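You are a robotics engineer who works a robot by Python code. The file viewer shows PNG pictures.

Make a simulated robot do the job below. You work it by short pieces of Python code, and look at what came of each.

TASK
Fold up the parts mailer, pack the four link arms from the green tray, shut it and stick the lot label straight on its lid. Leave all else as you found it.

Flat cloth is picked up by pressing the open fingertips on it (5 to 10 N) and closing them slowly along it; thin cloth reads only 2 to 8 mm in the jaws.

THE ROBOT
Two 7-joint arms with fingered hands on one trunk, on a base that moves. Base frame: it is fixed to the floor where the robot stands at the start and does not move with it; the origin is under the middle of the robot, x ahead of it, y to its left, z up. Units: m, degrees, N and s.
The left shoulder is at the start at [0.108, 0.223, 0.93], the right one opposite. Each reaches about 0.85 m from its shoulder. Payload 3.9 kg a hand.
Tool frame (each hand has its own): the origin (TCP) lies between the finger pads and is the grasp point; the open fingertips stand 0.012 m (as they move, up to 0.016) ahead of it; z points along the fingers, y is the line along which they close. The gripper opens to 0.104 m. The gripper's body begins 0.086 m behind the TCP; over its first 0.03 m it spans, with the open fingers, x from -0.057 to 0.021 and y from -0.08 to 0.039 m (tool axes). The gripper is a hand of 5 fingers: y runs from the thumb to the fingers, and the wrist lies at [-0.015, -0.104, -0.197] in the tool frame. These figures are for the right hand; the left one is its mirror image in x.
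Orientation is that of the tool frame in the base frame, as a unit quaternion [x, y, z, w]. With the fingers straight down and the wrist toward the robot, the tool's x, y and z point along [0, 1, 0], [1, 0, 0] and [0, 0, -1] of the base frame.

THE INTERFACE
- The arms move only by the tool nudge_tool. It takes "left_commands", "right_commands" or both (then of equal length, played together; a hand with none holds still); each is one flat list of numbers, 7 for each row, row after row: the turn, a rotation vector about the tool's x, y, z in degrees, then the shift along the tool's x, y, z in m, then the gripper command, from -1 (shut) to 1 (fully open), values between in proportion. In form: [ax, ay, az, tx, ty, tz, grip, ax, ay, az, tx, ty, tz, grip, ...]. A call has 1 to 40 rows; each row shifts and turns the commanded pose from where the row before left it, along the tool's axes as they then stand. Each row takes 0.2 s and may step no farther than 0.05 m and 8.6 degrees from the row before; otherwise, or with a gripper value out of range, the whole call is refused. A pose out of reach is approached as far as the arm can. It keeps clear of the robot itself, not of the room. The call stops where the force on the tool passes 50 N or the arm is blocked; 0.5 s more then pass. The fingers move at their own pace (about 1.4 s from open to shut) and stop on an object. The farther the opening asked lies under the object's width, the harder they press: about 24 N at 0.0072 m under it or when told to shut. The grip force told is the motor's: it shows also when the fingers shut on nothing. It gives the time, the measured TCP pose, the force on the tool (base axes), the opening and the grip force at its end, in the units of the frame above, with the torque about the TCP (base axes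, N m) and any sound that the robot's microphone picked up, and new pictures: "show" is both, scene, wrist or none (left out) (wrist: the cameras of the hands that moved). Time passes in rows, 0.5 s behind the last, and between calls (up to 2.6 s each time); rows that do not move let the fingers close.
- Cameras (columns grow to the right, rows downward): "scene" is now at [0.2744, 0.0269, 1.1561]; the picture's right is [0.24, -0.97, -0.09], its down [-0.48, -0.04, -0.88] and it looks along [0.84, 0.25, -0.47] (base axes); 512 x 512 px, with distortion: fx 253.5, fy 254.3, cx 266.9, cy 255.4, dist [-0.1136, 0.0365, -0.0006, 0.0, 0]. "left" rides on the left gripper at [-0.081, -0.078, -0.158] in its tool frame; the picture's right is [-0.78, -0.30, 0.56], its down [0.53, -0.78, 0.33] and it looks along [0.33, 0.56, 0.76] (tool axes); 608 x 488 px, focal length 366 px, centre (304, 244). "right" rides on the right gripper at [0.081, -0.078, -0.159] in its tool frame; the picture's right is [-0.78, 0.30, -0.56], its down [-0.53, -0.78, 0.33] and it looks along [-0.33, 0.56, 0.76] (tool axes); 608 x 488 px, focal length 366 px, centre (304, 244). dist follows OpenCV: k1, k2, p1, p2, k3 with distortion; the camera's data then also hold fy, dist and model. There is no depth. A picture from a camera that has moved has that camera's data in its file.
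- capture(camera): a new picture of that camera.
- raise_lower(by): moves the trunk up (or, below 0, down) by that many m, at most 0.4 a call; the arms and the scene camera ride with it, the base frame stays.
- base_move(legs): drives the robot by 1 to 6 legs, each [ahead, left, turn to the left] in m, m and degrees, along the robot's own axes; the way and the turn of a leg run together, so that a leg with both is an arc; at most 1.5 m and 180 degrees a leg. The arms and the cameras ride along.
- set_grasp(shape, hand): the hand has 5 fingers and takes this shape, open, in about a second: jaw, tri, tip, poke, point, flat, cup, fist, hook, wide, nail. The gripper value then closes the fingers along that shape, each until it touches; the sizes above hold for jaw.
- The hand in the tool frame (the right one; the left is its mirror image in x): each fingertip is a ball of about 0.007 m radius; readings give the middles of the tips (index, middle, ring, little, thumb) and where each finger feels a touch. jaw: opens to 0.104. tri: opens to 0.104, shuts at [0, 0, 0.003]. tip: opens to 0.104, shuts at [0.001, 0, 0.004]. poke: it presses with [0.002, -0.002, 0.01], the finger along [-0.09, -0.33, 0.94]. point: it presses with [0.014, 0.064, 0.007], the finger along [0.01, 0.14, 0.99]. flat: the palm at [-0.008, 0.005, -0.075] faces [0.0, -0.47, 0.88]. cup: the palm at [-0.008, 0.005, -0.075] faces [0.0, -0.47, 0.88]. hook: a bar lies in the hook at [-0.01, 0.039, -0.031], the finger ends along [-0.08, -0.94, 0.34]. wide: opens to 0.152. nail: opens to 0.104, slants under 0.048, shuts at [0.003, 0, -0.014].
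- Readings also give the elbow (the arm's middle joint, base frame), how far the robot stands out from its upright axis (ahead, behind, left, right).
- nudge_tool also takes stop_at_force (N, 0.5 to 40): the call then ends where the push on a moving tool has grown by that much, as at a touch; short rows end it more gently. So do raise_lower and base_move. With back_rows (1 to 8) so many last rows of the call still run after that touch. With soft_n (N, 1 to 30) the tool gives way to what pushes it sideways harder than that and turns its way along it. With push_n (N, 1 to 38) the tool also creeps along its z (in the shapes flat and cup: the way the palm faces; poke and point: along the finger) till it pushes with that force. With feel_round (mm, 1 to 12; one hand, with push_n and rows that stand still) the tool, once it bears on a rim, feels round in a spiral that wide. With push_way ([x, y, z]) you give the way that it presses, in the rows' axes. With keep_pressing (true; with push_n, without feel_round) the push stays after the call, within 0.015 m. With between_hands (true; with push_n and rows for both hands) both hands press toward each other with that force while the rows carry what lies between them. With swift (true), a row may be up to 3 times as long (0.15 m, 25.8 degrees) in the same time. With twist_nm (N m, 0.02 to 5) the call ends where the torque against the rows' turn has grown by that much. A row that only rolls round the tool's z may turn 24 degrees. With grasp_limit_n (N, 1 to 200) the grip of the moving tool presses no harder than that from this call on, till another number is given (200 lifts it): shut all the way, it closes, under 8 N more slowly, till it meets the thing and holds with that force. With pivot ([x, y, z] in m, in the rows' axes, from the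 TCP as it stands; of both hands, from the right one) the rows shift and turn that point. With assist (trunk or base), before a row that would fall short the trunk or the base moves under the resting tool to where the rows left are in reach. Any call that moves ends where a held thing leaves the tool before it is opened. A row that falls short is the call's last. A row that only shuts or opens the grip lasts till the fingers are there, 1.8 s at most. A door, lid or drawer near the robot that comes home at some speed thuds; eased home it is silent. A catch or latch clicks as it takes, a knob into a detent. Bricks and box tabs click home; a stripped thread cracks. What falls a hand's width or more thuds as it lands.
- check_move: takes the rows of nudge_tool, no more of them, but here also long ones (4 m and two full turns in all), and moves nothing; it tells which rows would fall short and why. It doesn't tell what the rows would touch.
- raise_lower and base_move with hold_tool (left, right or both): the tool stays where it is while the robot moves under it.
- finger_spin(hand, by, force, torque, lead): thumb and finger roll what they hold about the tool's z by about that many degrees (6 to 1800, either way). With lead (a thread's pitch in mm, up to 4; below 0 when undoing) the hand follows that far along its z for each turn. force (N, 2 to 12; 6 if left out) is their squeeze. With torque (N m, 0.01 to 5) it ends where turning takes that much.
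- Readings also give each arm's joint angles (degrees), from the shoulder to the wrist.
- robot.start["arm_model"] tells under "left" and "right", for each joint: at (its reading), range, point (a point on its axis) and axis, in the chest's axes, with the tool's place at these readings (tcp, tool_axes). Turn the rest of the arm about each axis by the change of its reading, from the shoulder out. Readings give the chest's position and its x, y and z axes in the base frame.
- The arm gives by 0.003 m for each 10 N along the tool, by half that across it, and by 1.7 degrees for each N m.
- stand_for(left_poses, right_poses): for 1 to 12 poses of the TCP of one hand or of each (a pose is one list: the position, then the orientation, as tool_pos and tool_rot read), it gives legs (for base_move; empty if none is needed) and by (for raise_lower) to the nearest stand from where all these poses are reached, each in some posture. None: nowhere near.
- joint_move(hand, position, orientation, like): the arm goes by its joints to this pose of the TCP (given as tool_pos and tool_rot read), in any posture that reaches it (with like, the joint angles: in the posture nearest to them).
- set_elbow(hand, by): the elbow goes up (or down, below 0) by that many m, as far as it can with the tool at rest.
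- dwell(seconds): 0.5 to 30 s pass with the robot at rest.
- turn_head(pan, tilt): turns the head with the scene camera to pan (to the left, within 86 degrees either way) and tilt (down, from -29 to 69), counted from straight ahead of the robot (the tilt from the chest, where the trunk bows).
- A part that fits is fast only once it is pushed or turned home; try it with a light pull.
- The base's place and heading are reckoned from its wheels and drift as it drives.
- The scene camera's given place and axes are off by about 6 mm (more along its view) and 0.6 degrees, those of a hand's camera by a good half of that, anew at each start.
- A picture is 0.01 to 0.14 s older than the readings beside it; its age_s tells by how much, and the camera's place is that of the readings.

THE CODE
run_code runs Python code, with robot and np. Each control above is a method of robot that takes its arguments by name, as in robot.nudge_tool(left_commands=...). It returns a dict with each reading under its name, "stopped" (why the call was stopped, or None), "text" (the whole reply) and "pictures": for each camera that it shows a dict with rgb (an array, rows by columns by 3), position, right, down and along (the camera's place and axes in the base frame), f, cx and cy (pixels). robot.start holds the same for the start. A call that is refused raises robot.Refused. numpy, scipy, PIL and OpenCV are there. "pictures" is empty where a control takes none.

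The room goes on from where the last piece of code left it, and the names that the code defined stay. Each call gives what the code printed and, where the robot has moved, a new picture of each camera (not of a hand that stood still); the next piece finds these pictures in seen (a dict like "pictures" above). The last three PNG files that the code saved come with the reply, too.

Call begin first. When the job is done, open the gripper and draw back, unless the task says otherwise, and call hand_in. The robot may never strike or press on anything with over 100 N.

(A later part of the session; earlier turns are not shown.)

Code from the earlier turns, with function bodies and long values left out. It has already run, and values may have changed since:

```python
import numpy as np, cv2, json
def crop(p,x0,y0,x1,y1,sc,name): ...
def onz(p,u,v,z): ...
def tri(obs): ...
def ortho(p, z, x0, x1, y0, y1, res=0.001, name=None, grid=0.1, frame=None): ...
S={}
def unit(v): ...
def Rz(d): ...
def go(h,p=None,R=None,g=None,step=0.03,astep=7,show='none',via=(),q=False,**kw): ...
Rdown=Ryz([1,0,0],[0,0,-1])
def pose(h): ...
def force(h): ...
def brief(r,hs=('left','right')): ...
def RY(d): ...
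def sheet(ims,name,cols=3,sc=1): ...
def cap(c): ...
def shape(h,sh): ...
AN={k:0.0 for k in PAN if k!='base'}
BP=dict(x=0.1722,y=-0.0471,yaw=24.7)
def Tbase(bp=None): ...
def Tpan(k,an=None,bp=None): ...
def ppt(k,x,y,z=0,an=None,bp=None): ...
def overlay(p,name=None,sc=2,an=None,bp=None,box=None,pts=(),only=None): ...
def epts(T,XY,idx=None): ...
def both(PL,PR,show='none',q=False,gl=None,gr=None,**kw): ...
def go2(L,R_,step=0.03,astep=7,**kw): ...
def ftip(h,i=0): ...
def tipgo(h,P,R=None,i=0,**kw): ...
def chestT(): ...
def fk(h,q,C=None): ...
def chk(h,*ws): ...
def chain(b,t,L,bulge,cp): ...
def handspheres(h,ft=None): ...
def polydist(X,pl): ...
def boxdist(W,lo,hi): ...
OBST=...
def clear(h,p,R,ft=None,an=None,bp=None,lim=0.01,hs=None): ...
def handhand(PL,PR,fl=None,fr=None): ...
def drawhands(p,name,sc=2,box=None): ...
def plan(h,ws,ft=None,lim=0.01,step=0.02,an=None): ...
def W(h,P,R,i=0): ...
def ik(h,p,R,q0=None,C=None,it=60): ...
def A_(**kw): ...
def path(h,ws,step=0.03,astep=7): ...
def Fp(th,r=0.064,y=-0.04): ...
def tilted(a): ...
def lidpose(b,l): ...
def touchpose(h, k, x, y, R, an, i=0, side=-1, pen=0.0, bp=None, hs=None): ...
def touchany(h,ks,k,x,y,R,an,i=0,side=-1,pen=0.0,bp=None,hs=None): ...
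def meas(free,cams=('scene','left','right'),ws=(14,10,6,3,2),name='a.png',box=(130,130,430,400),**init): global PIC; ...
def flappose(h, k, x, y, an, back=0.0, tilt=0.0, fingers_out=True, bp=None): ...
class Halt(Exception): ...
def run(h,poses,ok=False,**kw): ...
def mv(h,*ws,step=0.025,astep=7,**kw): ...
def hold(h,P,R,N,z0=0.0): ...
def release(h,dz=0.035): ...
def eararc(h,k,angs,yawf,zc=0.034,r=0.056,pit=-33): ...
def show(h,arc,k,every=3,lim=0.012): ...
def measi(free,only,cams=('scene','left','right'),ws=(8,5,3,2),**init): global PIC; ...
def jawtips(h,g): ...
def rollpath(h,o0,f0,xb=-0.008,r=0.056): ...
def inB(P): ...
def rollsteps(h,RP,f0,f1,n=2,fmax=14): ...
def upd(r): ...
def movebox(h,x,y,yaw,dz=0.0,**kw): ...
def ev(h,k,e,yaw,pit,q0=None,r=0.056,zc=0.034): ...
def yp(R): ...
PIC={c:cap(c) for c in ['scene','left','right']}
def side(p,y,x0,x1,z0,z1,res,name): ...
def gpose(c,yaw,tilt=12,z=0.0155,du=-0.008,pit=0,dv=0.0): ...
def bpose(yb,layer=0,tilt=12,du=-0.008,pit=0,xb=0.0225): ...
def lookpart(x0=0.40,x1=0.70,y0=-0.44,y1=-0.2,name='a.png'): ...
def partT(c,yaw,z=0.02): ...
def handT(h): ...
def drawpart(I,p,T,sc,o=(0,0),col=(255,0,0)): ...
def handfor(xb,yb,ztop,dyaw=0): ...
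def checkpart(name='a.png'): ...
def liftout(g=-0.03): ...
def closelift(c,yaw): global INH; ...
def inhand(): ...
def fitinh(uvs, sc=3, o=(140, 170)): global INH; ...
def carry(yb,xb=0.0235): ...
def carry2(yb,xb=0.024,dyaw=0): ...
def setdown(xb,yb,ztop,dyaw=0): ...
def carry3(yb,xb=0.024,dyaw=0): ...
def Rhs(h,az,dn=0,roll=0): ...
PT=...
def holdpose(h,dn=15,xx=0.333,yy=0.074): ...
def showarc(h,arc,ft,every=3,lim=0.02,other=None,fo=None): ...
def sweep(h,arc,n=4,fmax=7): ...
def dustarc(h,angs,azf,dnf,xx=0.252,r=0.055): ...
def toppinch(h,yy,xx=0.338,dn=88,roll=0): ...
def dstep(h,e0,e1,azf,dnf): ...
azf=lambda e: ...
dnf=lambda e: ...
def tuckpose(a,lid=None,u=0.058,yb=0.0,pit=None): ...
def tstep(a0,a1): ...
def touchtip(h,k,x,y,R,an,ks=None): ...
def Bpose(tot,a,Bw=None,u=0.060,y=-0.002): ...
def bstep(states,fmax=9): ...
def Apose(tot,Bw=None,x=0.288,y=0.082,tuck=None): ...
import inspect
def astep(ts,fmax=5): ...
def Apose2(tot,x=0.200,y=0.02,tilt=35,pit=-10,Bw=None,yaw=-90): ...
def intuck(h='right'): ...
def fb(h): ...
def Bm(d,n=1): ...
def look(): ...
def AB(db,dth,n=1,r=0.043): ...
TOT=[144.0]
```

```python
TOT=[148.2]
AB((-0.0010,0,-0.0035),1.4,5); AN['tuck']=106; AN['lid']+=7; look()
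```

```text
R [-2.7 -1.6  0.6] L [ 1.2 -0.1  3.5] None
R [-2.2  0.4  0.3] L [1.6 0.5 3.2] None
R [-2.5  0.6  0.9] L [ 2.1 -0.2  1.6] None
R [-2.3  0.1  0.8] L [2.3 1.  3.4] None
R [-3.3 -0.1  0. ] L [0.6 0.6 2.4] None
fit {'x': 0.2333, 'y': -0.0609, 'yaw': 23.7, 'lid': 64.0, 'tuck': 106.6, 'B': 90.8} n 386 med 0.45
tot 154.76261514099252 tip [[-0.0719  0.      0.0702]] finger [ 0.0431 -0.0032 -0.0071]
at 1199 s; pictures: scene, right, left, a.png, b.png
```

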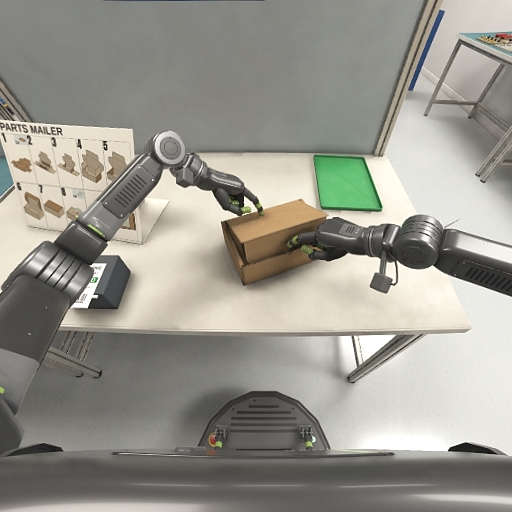

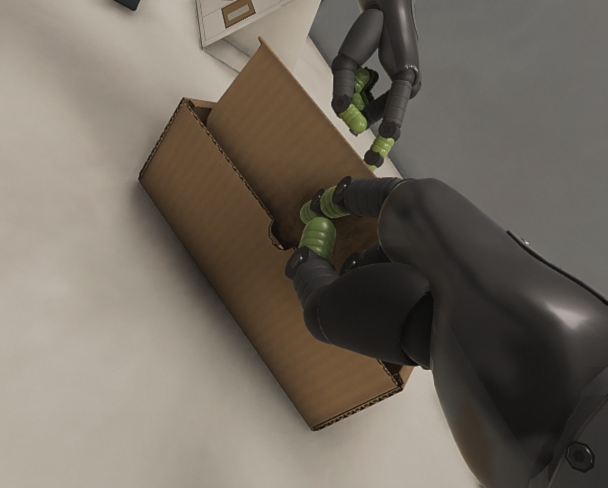

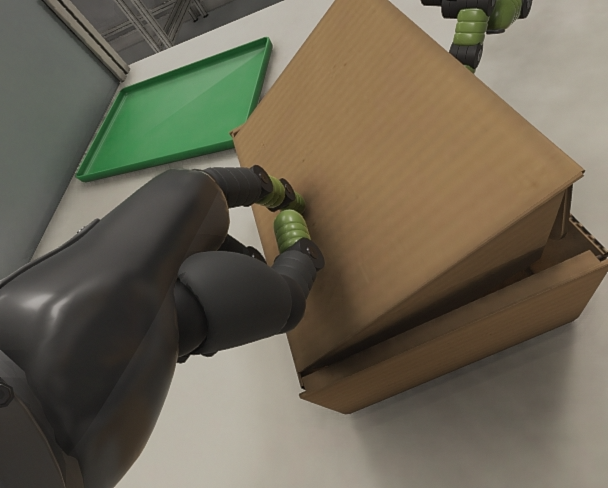

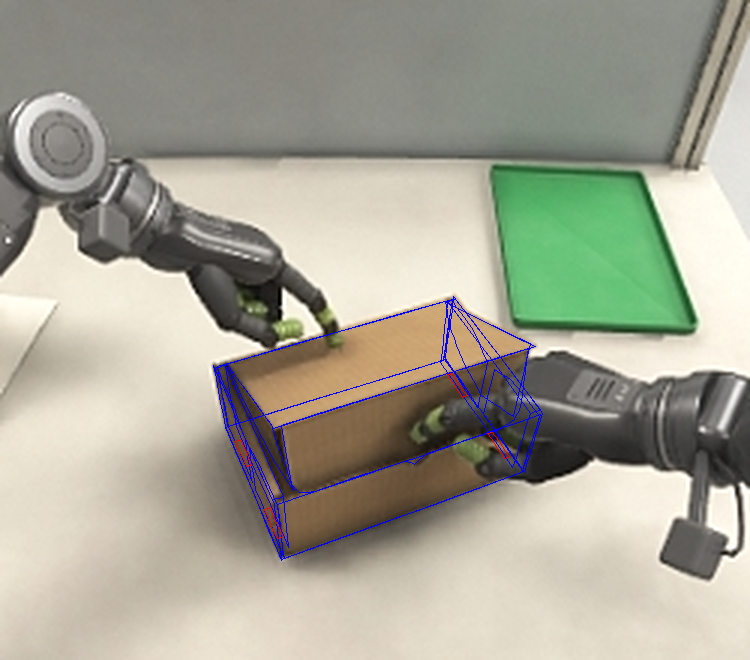

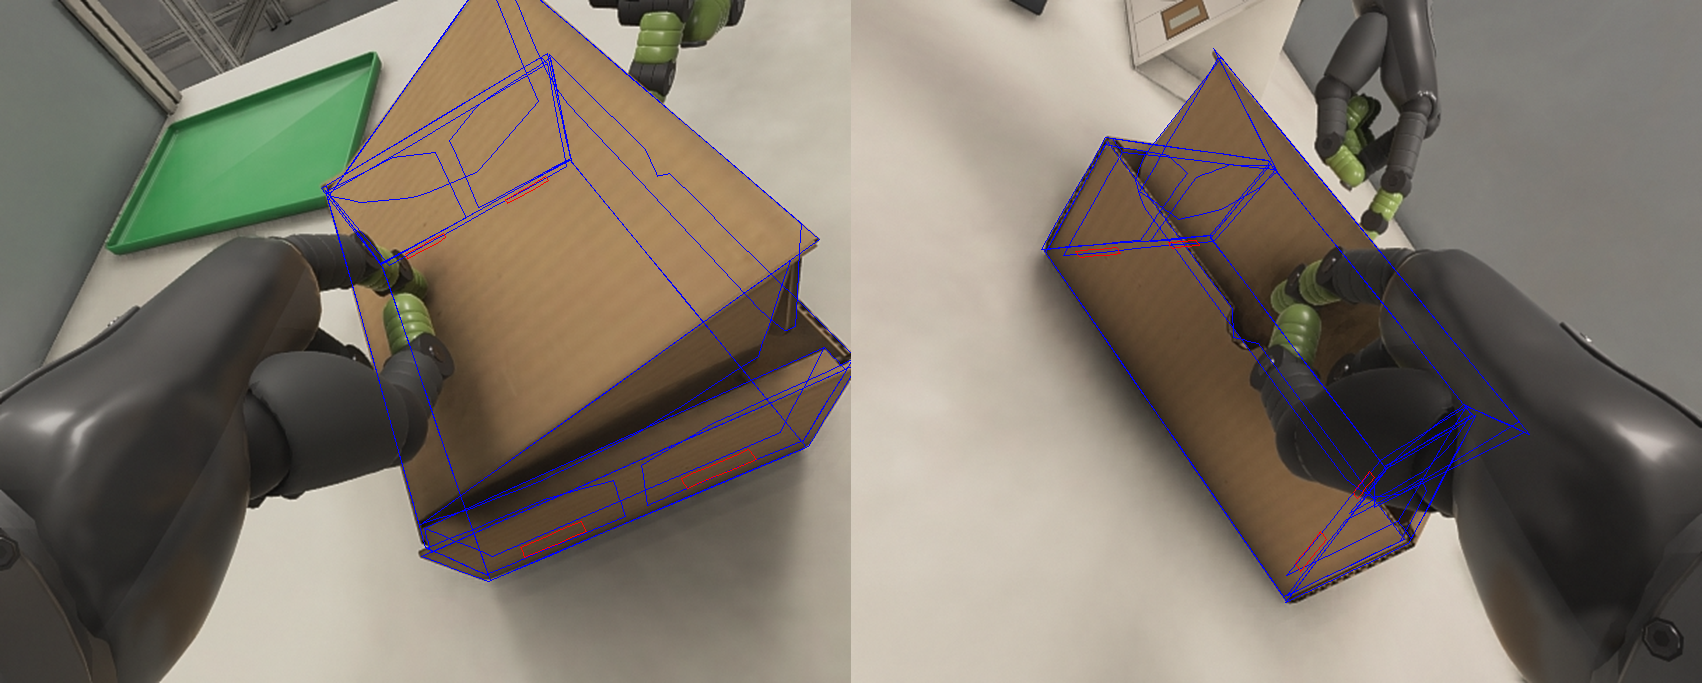

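```python
TOT=[154.8]
AB((-0.0012,0,-0.0025),1.2,1)
Bm((-0.004,0,0),2)
p,R=pose('right'); mv('right',(p+Tbase()[:3,:3]@np.array([-0.035,0,0.005]),R),step=0.01,q=True)
def Am(dth,n,r=0.043,fmax=14):
    for i in range(n):
        pl,Rl=pose('left'); Rb=Tbase()[:3,:3]
        t=np.radians(TOT[0]+dth/2); dl=Rb@np.array([-np.sin(t),0,np.cos(t)])*np.radians(dth)*r; TOT[0]+=dth
        mv('left',(pl+dl,Rl),step=0.002,q=True); print(round(TOT[0],1),'L',fb('left'))
        if np.linalg.norm(force('left'))>fmax: break
Am(3,3)
AN['tuck']=99; AN['lid']+=9; look()
```

```text
R [-1.8  0.4  1. ] L [0.6 0.3 2.9] None
R [-0.7  0.8 -0.8] L [2.8 1.2 3.6]
R [-0.4  0.2 -0.6] L [1.  0.  3.1]
159.0 L [ 1.6 -0.   4.4]
162.0 L [1.6 0.2 5.1]
165.0 L [1.3 0.4 5.2]
fit {'x': 0.2335, 'y': -0.061, 'yaw': 23.6, 'lid': 69.0, 'tuck': 100.2, 'B': 90.6} n 417 med 0.26
tot 159.60184295161855 tip [[-0.0786 -0.      0.0588]] finger [ 0.0371 -0.0036 -0.0465]
at 1205 s; pictures: scene, right, left, a.png, b.png
```

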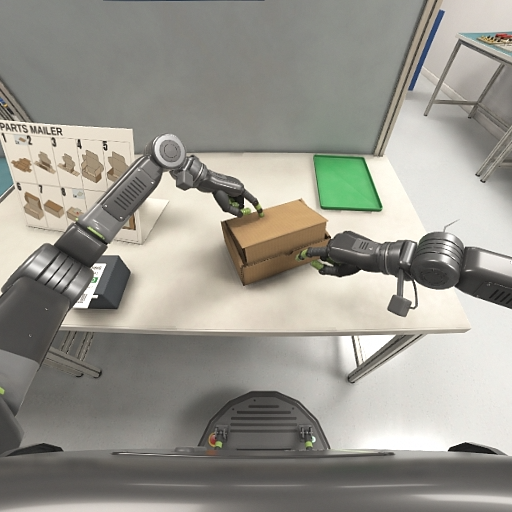

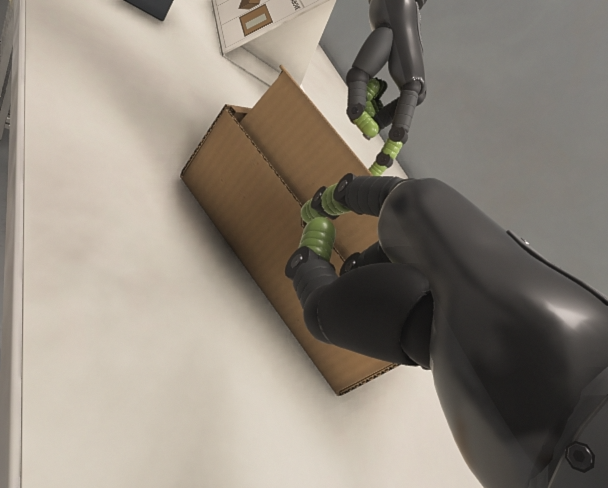

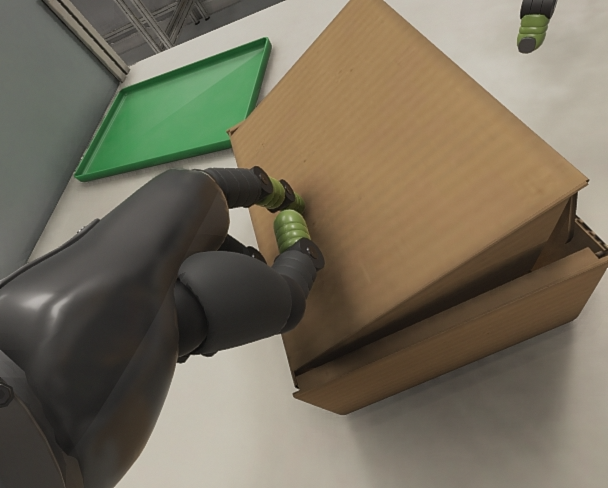

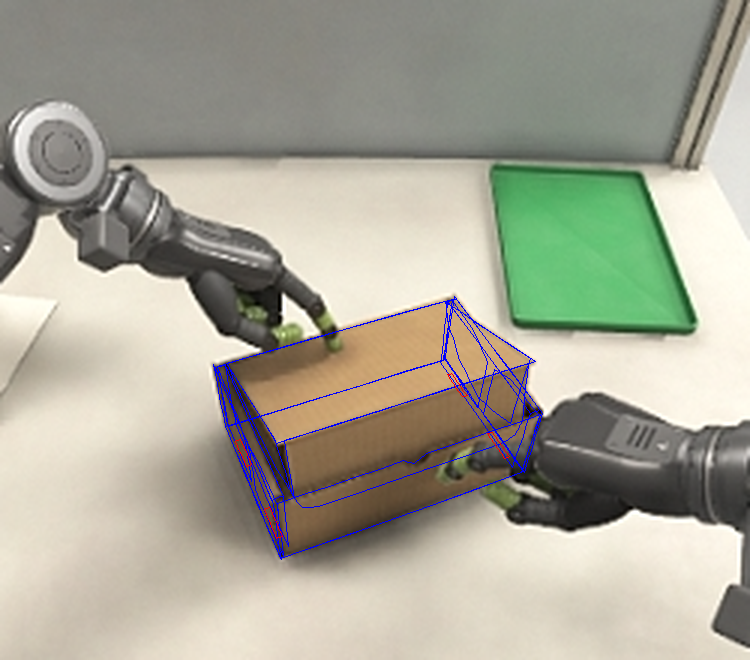

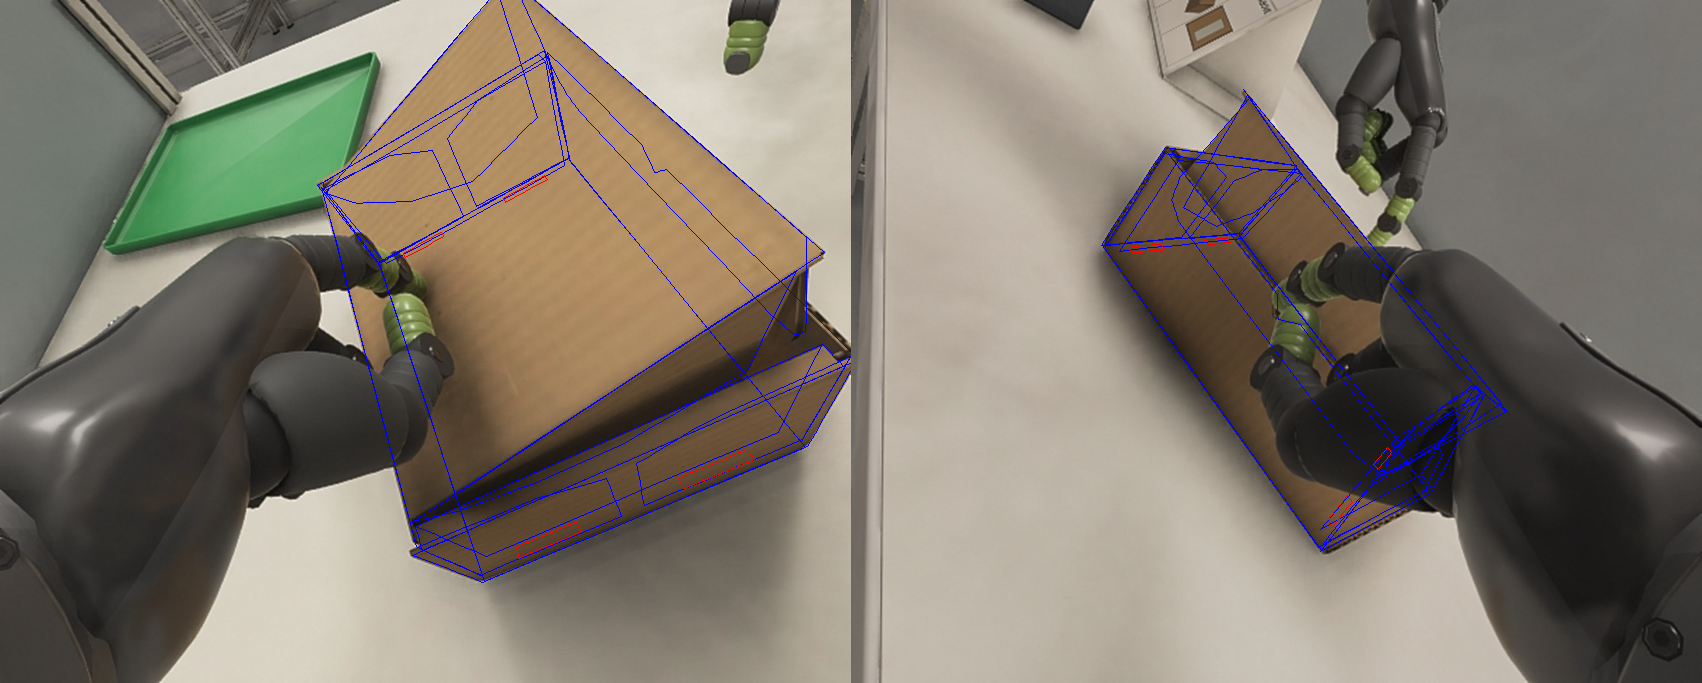

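```python
RB=Rz(BP['yaw']+40)@RY(5)@Rdown
def Lpose(tot,x=0.292,y=-0.005):
    an=A_(lid=tot-AN['B']); w,info=touchtip('right','lid',x,y,RB,an); return w,an,info
tot=AN['B']+AN['lid']
for t in (tot,170,180): w,an,info=Lpose(t); print(t,inB(w[0]).round(3),info,handhand(pose('left'),w,PT['left'],PT['right']))
p,R=pose('right'); w,_,_=Lpose(tot)
ws=[(p+[0,0,0.08],R),(w[0]+[0,0,0.025],RB),(w[0]+[0,0,0.006],RB)]
plan('right',ws,ft=PT['right'],lim=0.015)
mv('right',*ws,step=0.015,q=True)
for t in (163,167,171,175,178):
    w,an,info=Lpose(t); r=go('right',*w,step=0.003,stop_at_force=6,q=True); print(t,fb('right'),fb('left'),r['stopped'])
    if r['stopped']: break
AN['lid']=t-AN['B']; AN['tuck']=92
meas(['x','y','yaw','lid','B'],box=(150,100,400,320))
```

```text
159.60184295161855 [[-0.086 -0.056  0.14 ]] ('ind3', np.float64(0.0085), (np.float64(0.023), 'lid:th3')) ('ind2', 'ind2', 82)
170 [[-0.094 -0.056  0.118]] ('ind3', np.float64(0.009), (np.float64(0.027), 'lid:th3')) ('ind2', 'ind2', 84)
180 [[-0.097 -0.056  0.094]] ('ind3', np.float64(0.009), (np.float64(0.029), 'F:th3')) ('ind3', 'ind2', 84)
[ 0.107 -0.169  0.166] [ 75  71 -80 130  80 -33   4] e0.000 {} ('ind1', 'ind3', 162)
[ 0.177 -0.147  0.168] [ 88  45 -82 103  92 -64  -5] e0.000 {} ('ind1', 'ind2', 90)
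[ 0.177 -0.147  0.149] [ 86  45 -83 104  90 -63  -5] e0.000 {'lid': ('ind3', 5), 'tuck': ('ind3', 13)} ('ind2', 'ind2', 84)
163 [ 0.5 -0.2  0.4] [ 0.3 -0.8  3.6] None
167 [ 0.4 -0.2  0.7] [-0.6 -0.1  2.2] None
171 [ 1.4 -0.6  0.8] [ 0.8  0.1 -0.4] None
175 [0.3 0.  1.6] [ 0.   0.4 -0.2] None
178 [-0.2  1.   1.2] [-0.1  0.6  0.8] None
fit {'x': 0.2336, 'y': -0.0601, 'yaw': 23.4, 'lid': 84.0, 'B': 90.0} n 414 med 0.47
at 1214 s; pictures: scene, right, left, a.png
```

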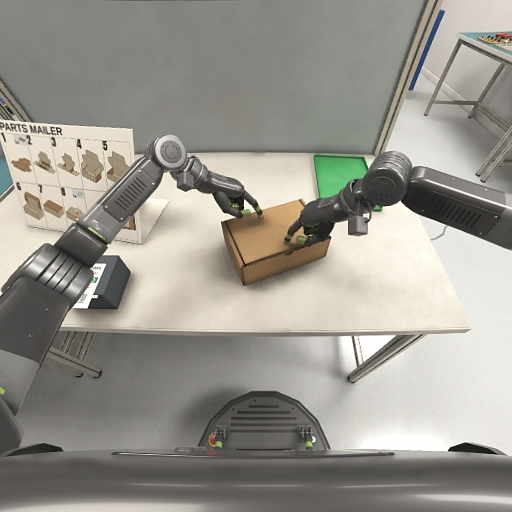

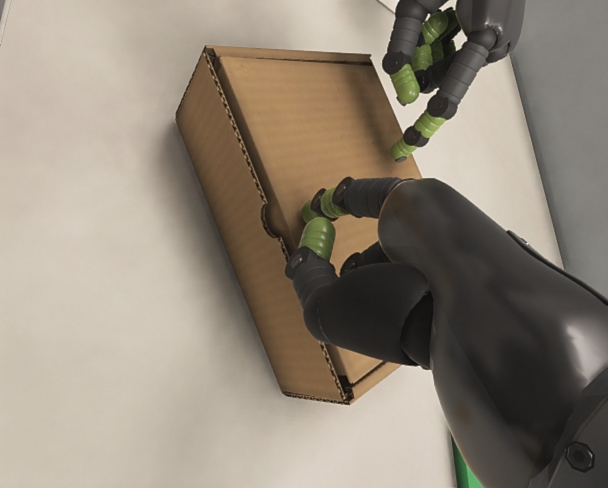

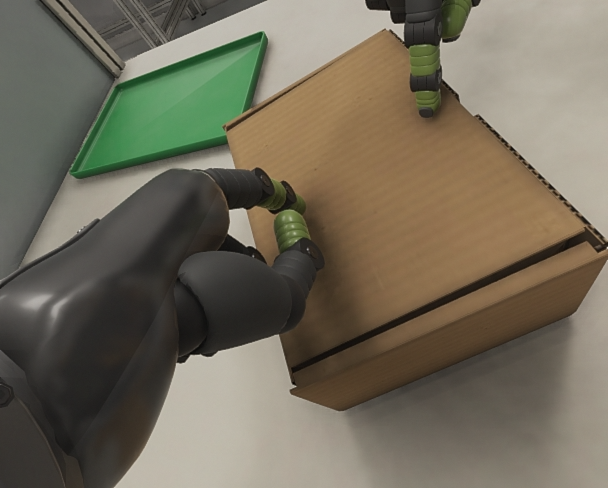

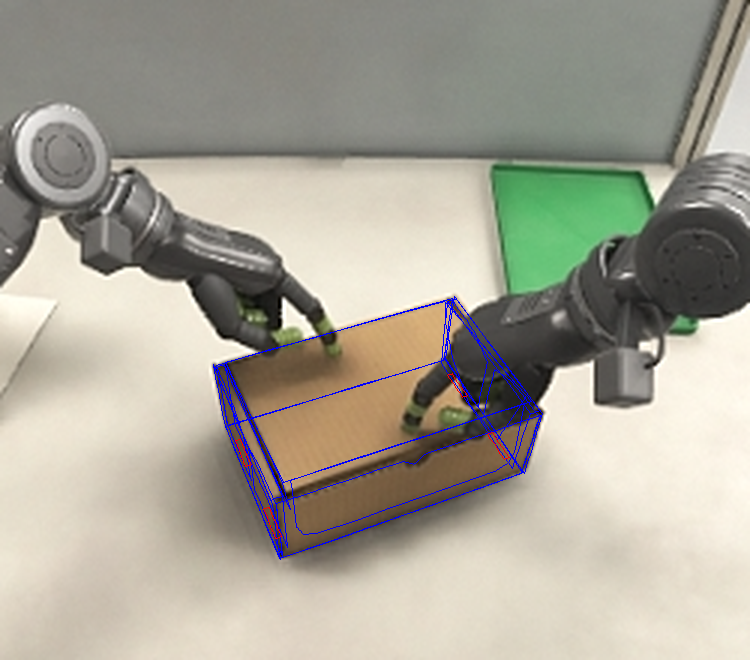

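```python
p,R=pose('left'); mv('left',(p+[0,0.01,0.05],R),step=0.015,q=True)
for i in range(10):
    p,R=pose('right'); r=go('right',p+[0,0,-0.003],R,step=0.0015,stop_at_force=7,q=True); print(inB(pose('right')[0]+R@PT['right'][0]).round(4),fb('right'),r['stopped'],S.get('right_touch',[None])[0])
    if r['stopped'] or fb('right')[2]>7: break
brief(upd(robot.dwell(seconds=3)),('right',))
AN['lid']=89
meas(['x','y','yaw','lid','B'],box=(150,100,400,320))
```

```text
[[-0.0588 -0.0061  0.0892]] [-0.2 -1.1  0.1] None [0.0134, 0.0634, 0.0055]
[[-0.0589 -0.006   0.0866]] [-0.8 -0.6  0.4] None [0.0137, 0.0641, 0.0057]
[[-0.0597 -0.0054  0.083 ]] [0.5 0.9 2. ] None [0.0122, 0.0636, 0.0063]
[[-0.059  -0.0064  0.0823]] [-1.6 -0.7  4.5] None [0.0122, 0.0673, 0.005]
[[-0.0586 -0.0055  0.0828]] [-1.3 -0.9  7. ] None [0.0117, 0.068, 0.0045]
[[-0.0585 -0.0049  0.0835]] [-2.9 -1.4 11.9] None [0.0111, 0.0678, 0.005]
t=1224 stop=None
  r p=[ 0.1684 -0.1501  0.0883] F=[-1.2 -2.9 11.8] w=0.0003 ff=0.0 q=[79, 48, -85, 106, 85, -55, -6]
  | left_mean force: [-0.16, 0.06, 0.03]
  | right_mean force: [-0.7, -3.11, 11.26]
  | right_touch: [[0.0125, 0.0678, 0.0052], -, -, -, -]
fit {'x': 0.2341, 'y': -0.0605, 'yaw': 24.0, 'lid': 81.8, 'B': 89.3} n 415 med 0.37
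at 1224 s; pictures: scene, right, left, a.png
```

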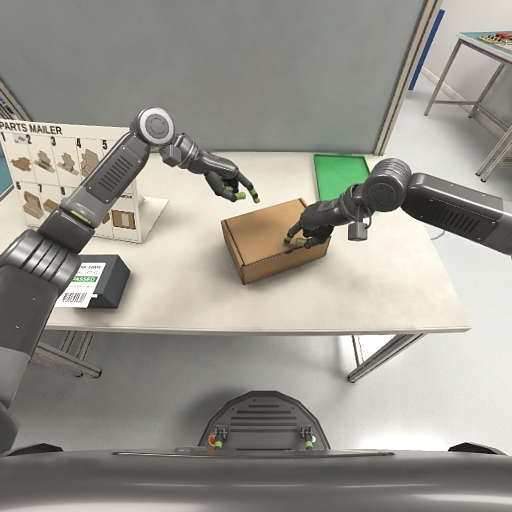

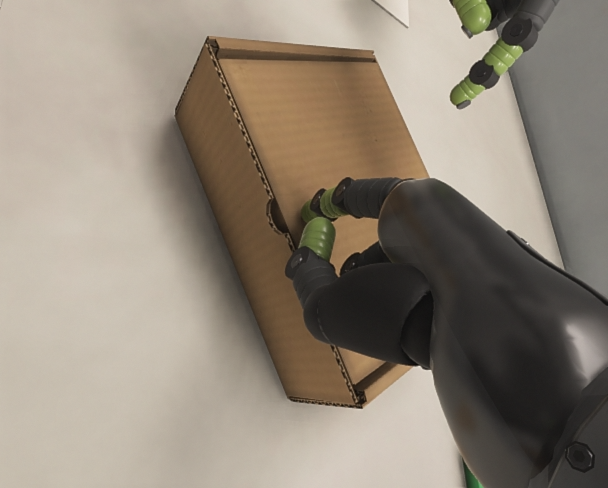

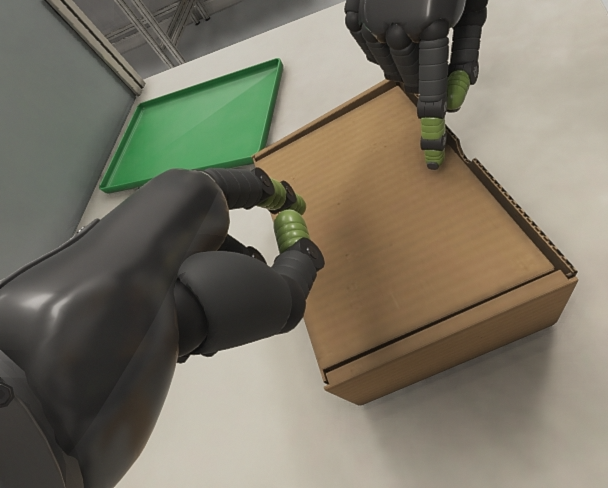

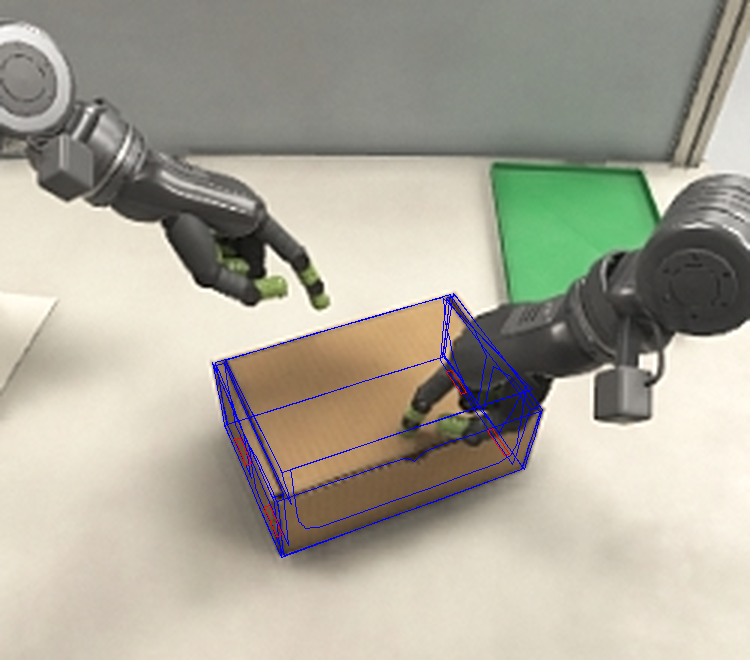

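```python
AN['lid']=91.5; AN['B']=90
p,R=pose('right'); mv('right',(p+[0,0,0.02],R),step=0.002,q=True,ok=True); print(fb('right'))
p,R=pose('right'); mv('right',(p+[0,-0.01,0.05],R),step=0.015,q=True)
upd(robot.dwell(seconds=4))
meas(['x','y','yaw'],box=(150,100,400,320))
sheet([overlay(PIC['left'],None,1.4),overlay(PIC['right'],None,1.4)],'b.png',2)
```

```text
[-0.6 -0.3 -0.1]
fit {'x': 0.2347, 'y': -0.0611, 'yaw': 23.6} n 435 med 0.48
at 1231 s; pictures: scene, right, a.png, b.png
```

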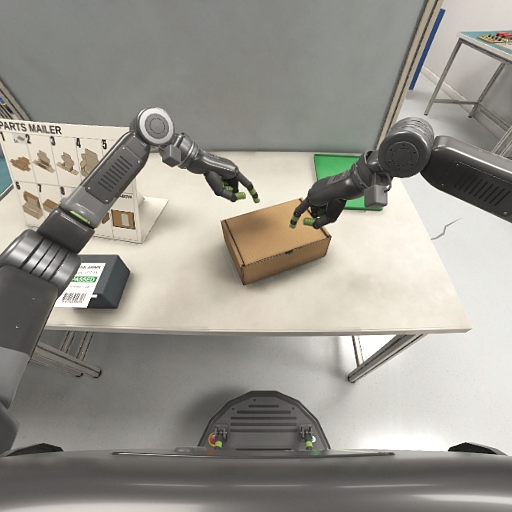

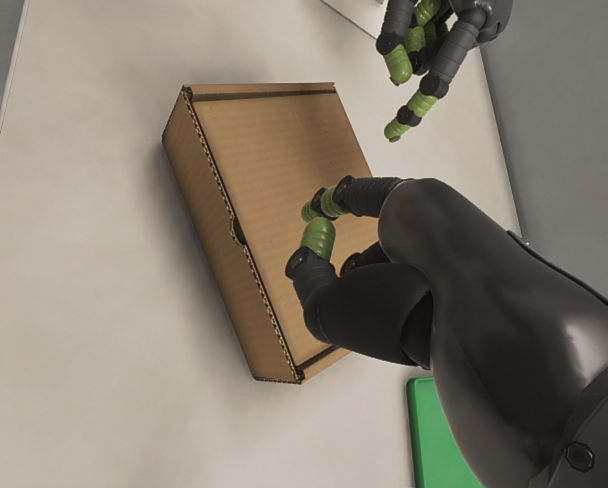

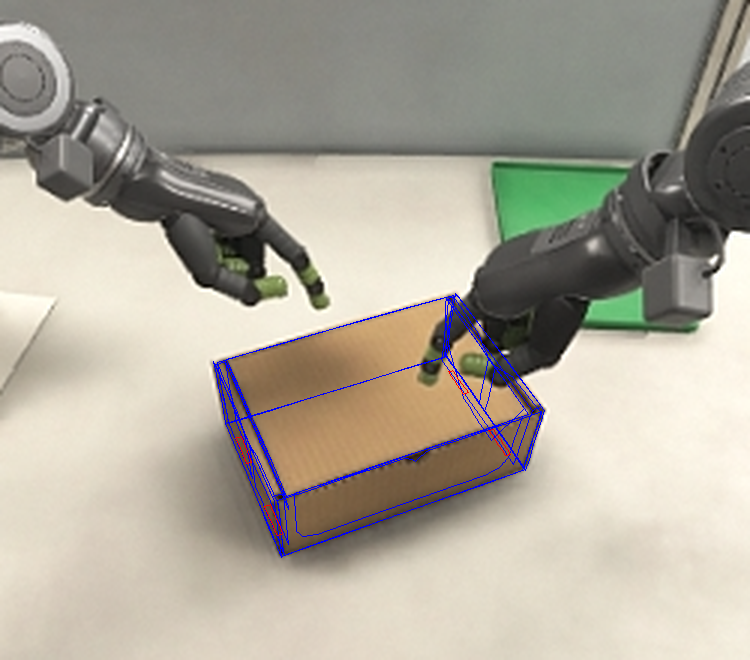

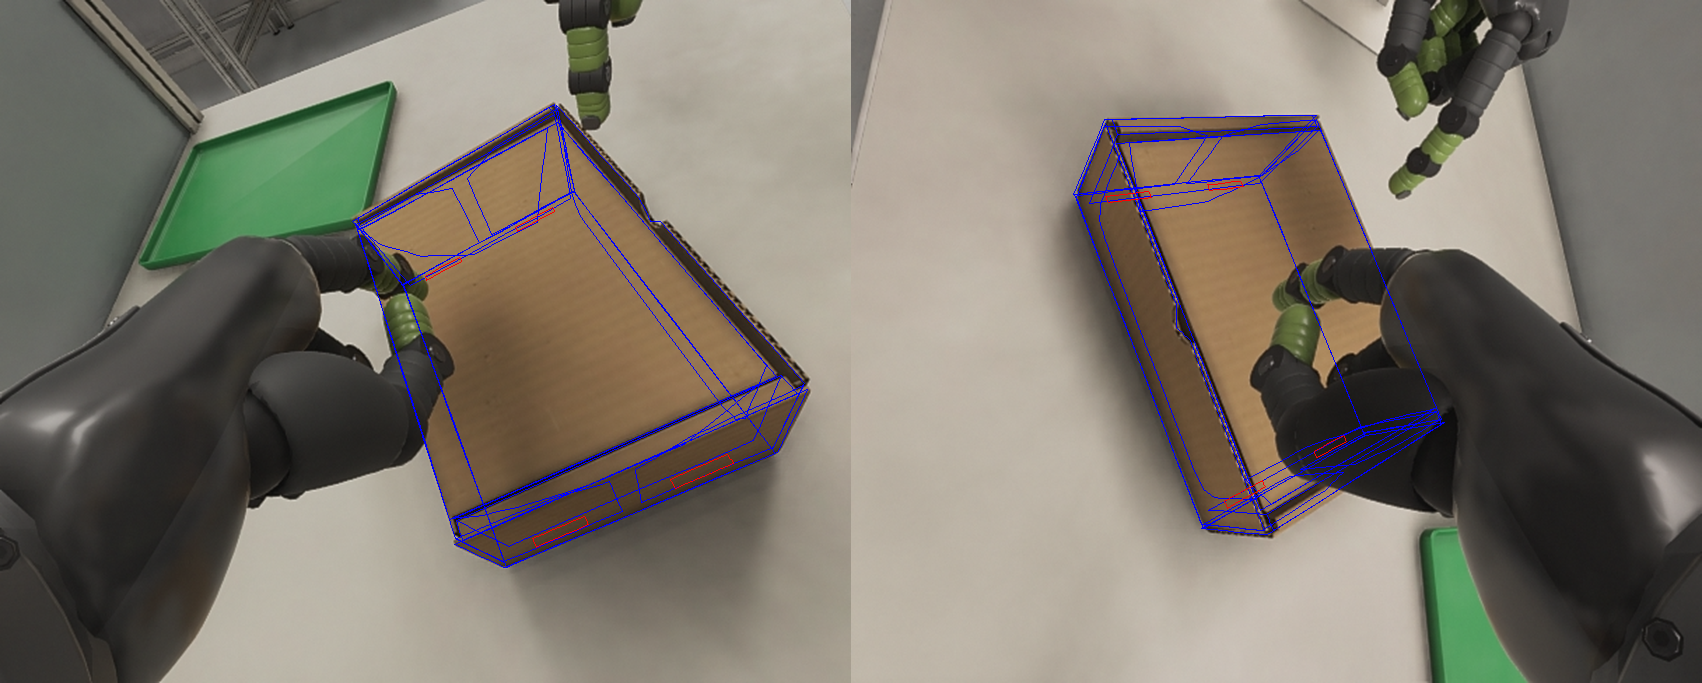

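```python
print(OBST); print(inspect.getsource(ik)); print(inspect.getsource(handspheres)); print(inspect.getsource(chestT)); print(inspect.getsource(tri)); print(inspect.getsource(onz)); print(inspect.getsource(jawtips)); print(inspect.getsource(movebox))
brief(S)
```

```text
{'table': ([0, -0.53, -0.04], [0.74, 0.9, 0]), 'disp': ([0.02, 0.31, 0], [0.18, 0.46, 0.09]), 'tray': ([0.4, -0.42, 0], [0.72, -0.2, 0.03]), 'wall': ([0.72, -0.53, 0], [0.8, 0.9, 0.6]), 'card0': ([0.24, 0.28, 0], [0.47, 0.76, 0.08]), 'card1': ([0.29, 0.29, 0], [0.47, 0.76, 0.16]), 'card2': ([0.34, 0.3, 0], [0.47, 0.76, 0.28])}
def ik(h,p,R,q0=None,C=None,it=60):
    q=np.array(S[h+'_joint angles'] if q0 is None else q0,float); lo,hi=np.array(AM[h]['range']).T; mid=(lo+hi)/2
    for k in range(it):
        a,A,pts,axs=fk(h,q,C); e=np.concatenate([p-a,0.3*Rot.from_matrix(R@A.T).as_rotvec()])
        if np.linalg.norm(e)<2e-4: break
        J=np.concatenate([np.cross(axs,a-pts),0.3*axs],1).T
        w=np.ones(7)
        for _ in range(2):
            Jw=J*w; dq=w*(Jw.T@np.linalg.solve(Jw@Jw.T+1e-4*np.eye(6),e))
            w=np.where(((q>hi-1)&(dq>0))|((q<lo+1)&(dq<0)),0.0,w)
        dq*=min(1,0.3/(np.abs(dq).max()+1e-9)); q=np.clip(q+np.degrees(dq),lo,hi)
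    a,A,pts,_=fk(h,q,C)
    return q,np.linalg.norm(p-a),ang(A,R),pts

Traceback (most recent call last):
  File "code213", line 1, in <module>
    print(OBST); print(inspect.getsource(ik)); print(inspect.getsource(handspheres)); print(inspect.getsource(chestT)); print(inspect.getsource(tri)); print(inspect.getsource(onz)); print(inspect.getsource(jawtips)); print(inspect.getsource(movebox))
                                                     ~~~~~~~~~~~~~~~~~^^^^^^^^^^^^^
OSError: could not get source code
at 1231 s; pictures: none, as the robot has not moved
```

```python
pl,Rl=pose('left'); pr,Rr=pose('right')
wl=(np.array([0.20,0.12,0.22]),Rz(-35)@RY(-25)@Rdown); wr=(np.array([0.17,-0.22,0.22]),Rz(35)@RY(-20)@Rdown)
plan('left',[wl],ft=PT['left'],lim=0.04); plan('right',[wr],ft=PT['right'],lim=0.04)
go2(wl,wr,step=0.02,q=True)
r=upd(robot.base_move(legs=[[-0.20,0.15,0]])); brief(r); print(chestT()[:3,3])
r=upd(robot.turn_head(pan=28,tilt=45))
```

```text
[0.2  0.12 0.22] [ 49  53 -37 122  58 -57  20] e0.000 {} ('ind3', 'ind1', 175)
[ 0.17 -0.22  0.22] [ 84  72 -77 127  66 -44  31] e0.000 {} ('ind1', 'ind3', 170)
t=1236 stop=None
  l p=[-0.0028  0.2639  0.2202] F=[-0.4  0.5  0.3] w=0.0957 ff=0.0 q=[48, 53, -35, 122, 58, -58, 19]
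  r p=[-0.0375 -0.0759  0.2204] F=[-0.1  0.1  0.2] w=0.0956 ff=0.1 q=[82, 72, -76, 128, 66, -44, 31]
[-0.5132  0.1054  0.3492]
at 1237 s; pictures: scene, right, left
```

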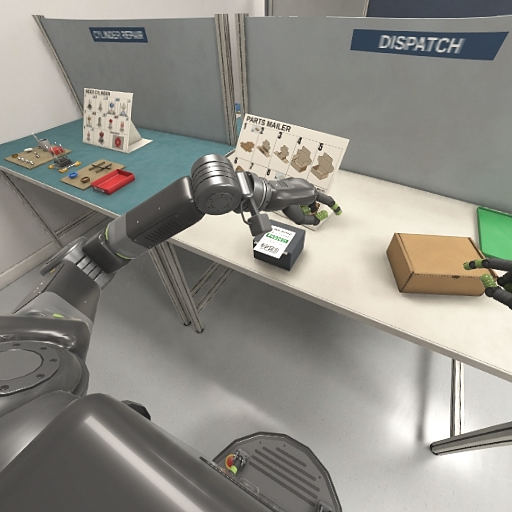

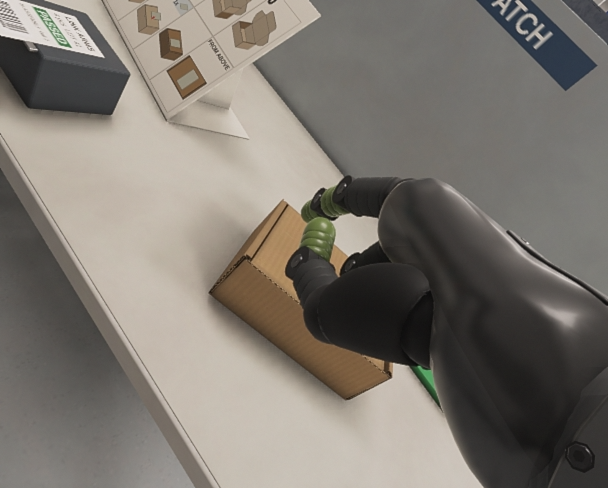

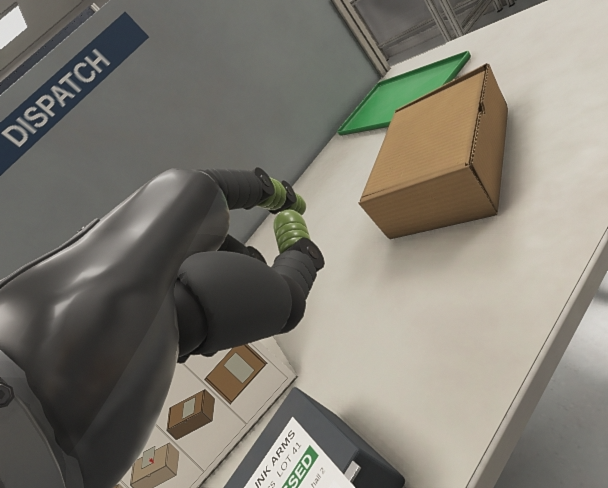

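```python
CAMT={'left':(np.array([-0.081,-0.078,-0.158]),np.array([[-0.78,-0.30,0.56],[0.53,-0.78,0.33],[0.33,0.56,0.76]]).T),'right':(np.array([0.081,-0.078,-0.159]),np.array([[-0.78,0.30,-0.56],[-0.53,-0.78,0.33],[-0.33,0.56,0.76]]).T)}
def campx(h,w,P):
    c,A=CAMT[h]; o=w[0]+w[1]@c; v=(np.atleast_2d(P)-o)@(w[1]@A); return np.stack([304+366*v[:,0]/v[:,2],244+366*v[:,1]/v[:,2],v[:,2]],1)
def camlook(h,R,P,u,v,d):
    c,A=CAMT[h]; dirv=R@A@unit([(u-304)/366,(v-244)/366,1]); return (np.array(P)-dirv*d-R@c,R)
Lc=np.array([0.08,0.39,0.09])
for yaw,pit in [(0,0),(0,-15),(-20,-10),(20,-10),(20,0),(30,-20)]:
    w=camlook('left',Rz(yaw)@RY(pit)@Rdown,Lc,440,280,0.27); q,e,a_,pts=ik('left',*w)
    print(yaw,pit,w[0].round(3),(w[0]+w[1]@CAMT['left'][0]).round(3),q.round(),round(e,3),clear('left',*w,ft=PT['left'],lim=0.05))
```

```text
0 0 [0.064 0.448 0.184] [-0.014  0.367  0.342] [ 60.  52. -39.  94.  55. -82.  26.] 0.0 {}
0 -15 [0.04  0.448 0.177] [-0.076  0.367  0.309] [ 43.  62. -32. 111.  46. -67.  36.] 0.0 {}
-20 -10 [0.07  0.455 0.18 ] [-0.056  0.415  0.322] [ 54.  59. -36.  93.  71. -64.   1.] 0.0 {}
20 -10 [0.03  0.433 0.18 ] [-0.04   0.322  0.322] [ 50.  53. -36. 113.  33. -91.  55.] 0.0 {}
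20 0 [0.045 0.439 0.184] [-0.     0.336  0.342] [ 59.  50. -39. 102.  42. -95.  49.] 0.0 {}
30 -20 [0.01  0.417 0.173] [-0.059  0.283  0.295] [  44.   47.  -37.  123.   12. -101.   65.] 0.0 {}
at 1237 s; pictures: none, as the robot has not moved
```

```python
shape('left','fist')
LP=[]
for yaw,pit in [(0,0),(-35,-25)]:
    w=camlook('left',Rz(yaw)@RY(pit)@Rdown,Lc,440,280,0.26); w=(w[0],w[1]); print(clear('left',*w,ft=PT['left'],lim=0.05))
    mv('left',w,step=0.025,q=True); LP.append(cap('left'))
sheet(LP,'a.png',2,1.4)
ortho(LP[0],0.09,-0.02,0.22,0.28,0.50,0.0003,'b.png',0.05)
```

```text
{}
{}
at 1243 s; pictures: scene, left, a.png, b.png
```

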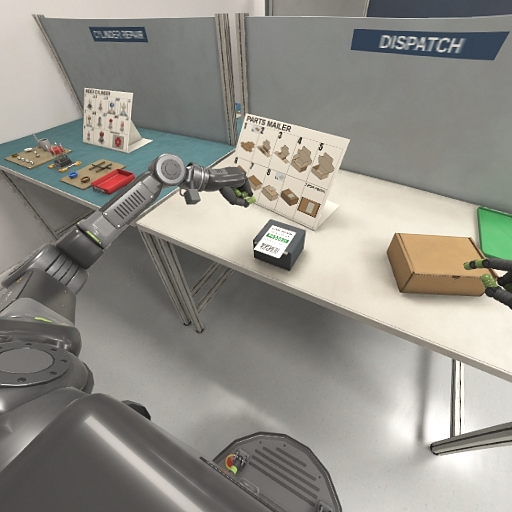

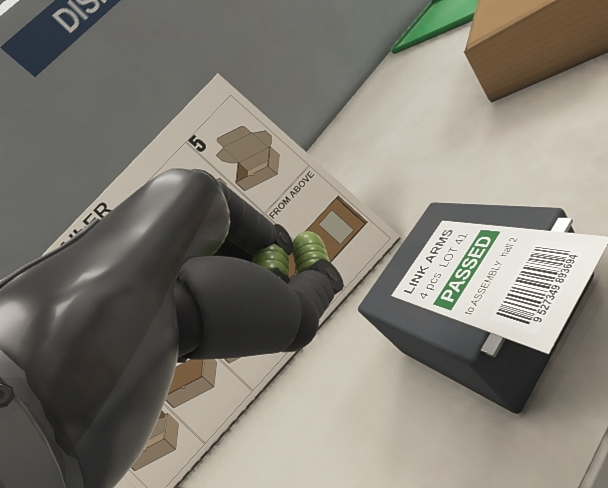

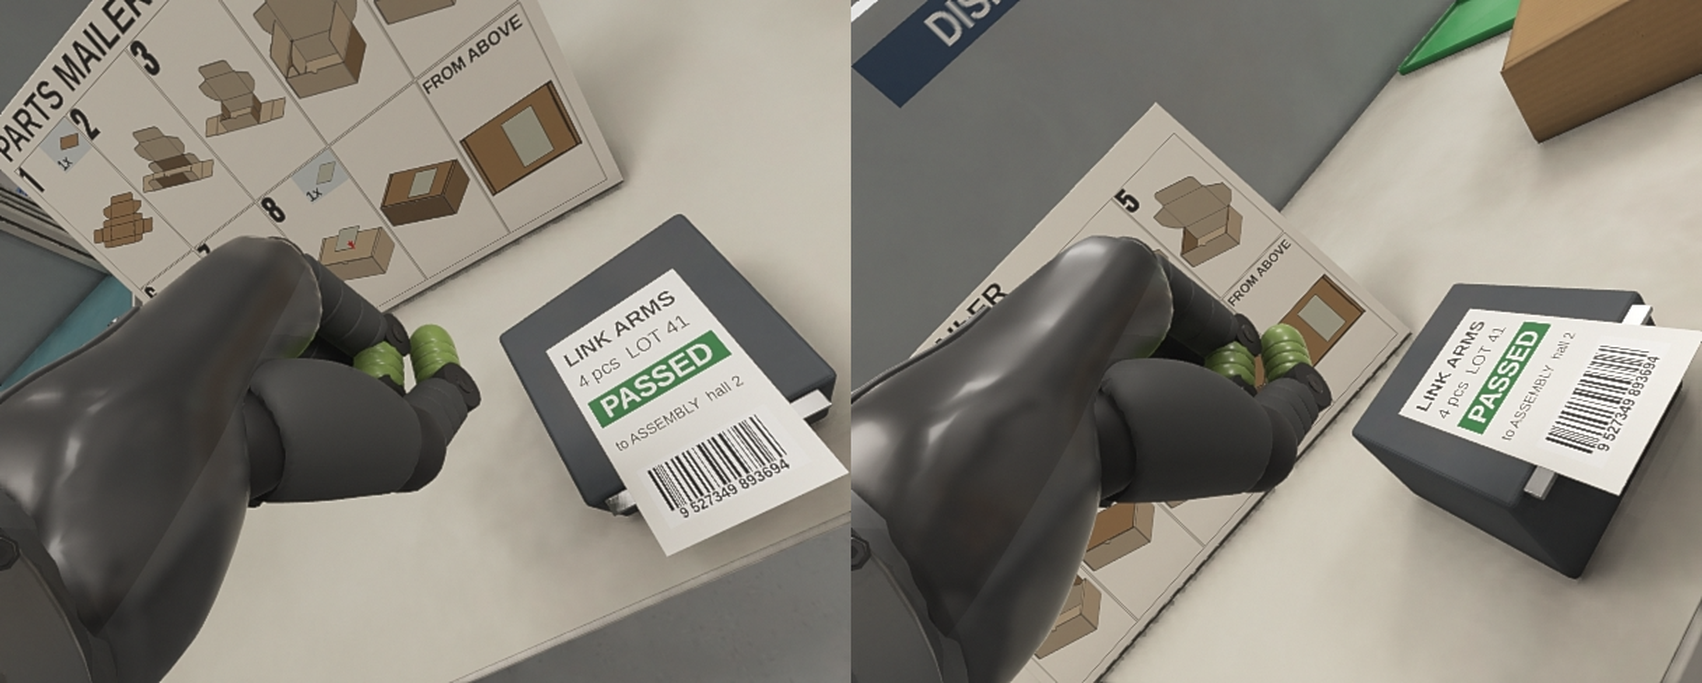

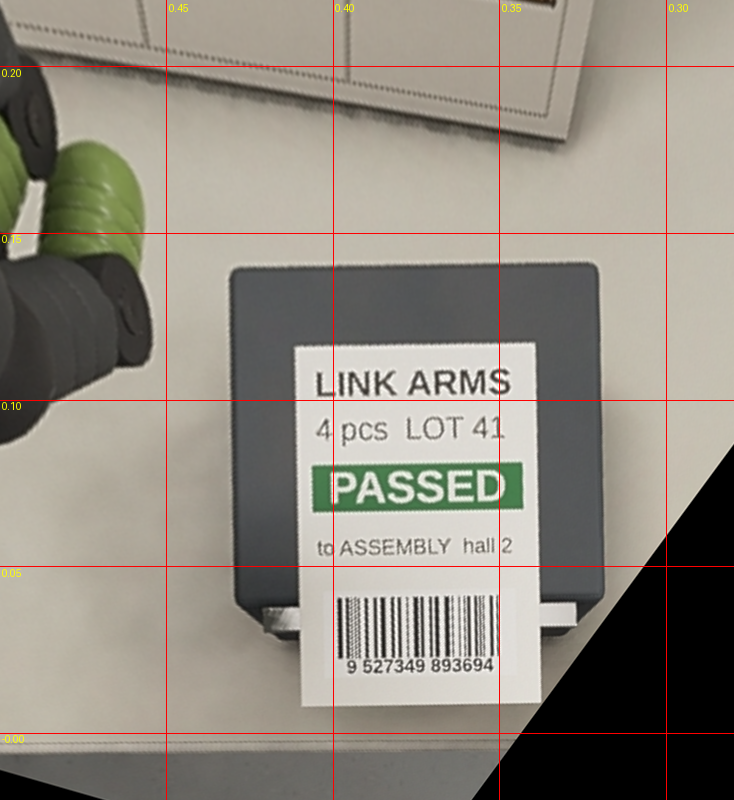

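```python
def s14(u,v,o=0): return ((u-o)/1.4-0.15,v/1.4-0.15)
for nm,a,b in [('TL',(546,349),(1400,414)),('TR',(672,269),(1471,309)),('BL',(667,556),(1619,495)),('dTL',(500,338),(1352,434)),('dTR',(682,214),(1452,284)),('barL',(611,503),(1526,489)),('barR',(826,400),(1650,307))]:
    X,e=tri([(LP[0],*s14(*a)),(LP[1],*s14(*b,851.2))]); print(nm,X.round(4),e)
print('dispbottom',onz(LP[1],519,412,0).round(3),onz(LP[1],400,350,0).round(3))
crop(LP[0],300,30,440,160,7,'a.png')
crop(LP[1],340,180,608,430,4,'b.png')
```

```text
TL [0.1238 0.4132 0.0768] [0.0001, 0.0001]
TR [0.123  0.3386 0.0786] [0.0002, 0.0002]
BL [0.0093 0.4117 0.0778] [0.0002, 0.0002]
dTL [0.1479 0.4346 0.0752] [0.0008, 0.0008]
dTR [0.1488 0.3194 0.0776] [0.002, 0.002]
barL [0.0389 0.4228 0.0776] [0.0013, 0.0013]
barR [0.0367 0.3249 0.0756] [0.0004, 0.0004]
dispbottom [0.045 0.431 0.   ] [0.156 0.434 0.   ]
at 1243 s; pictures: a.png, b.png
```

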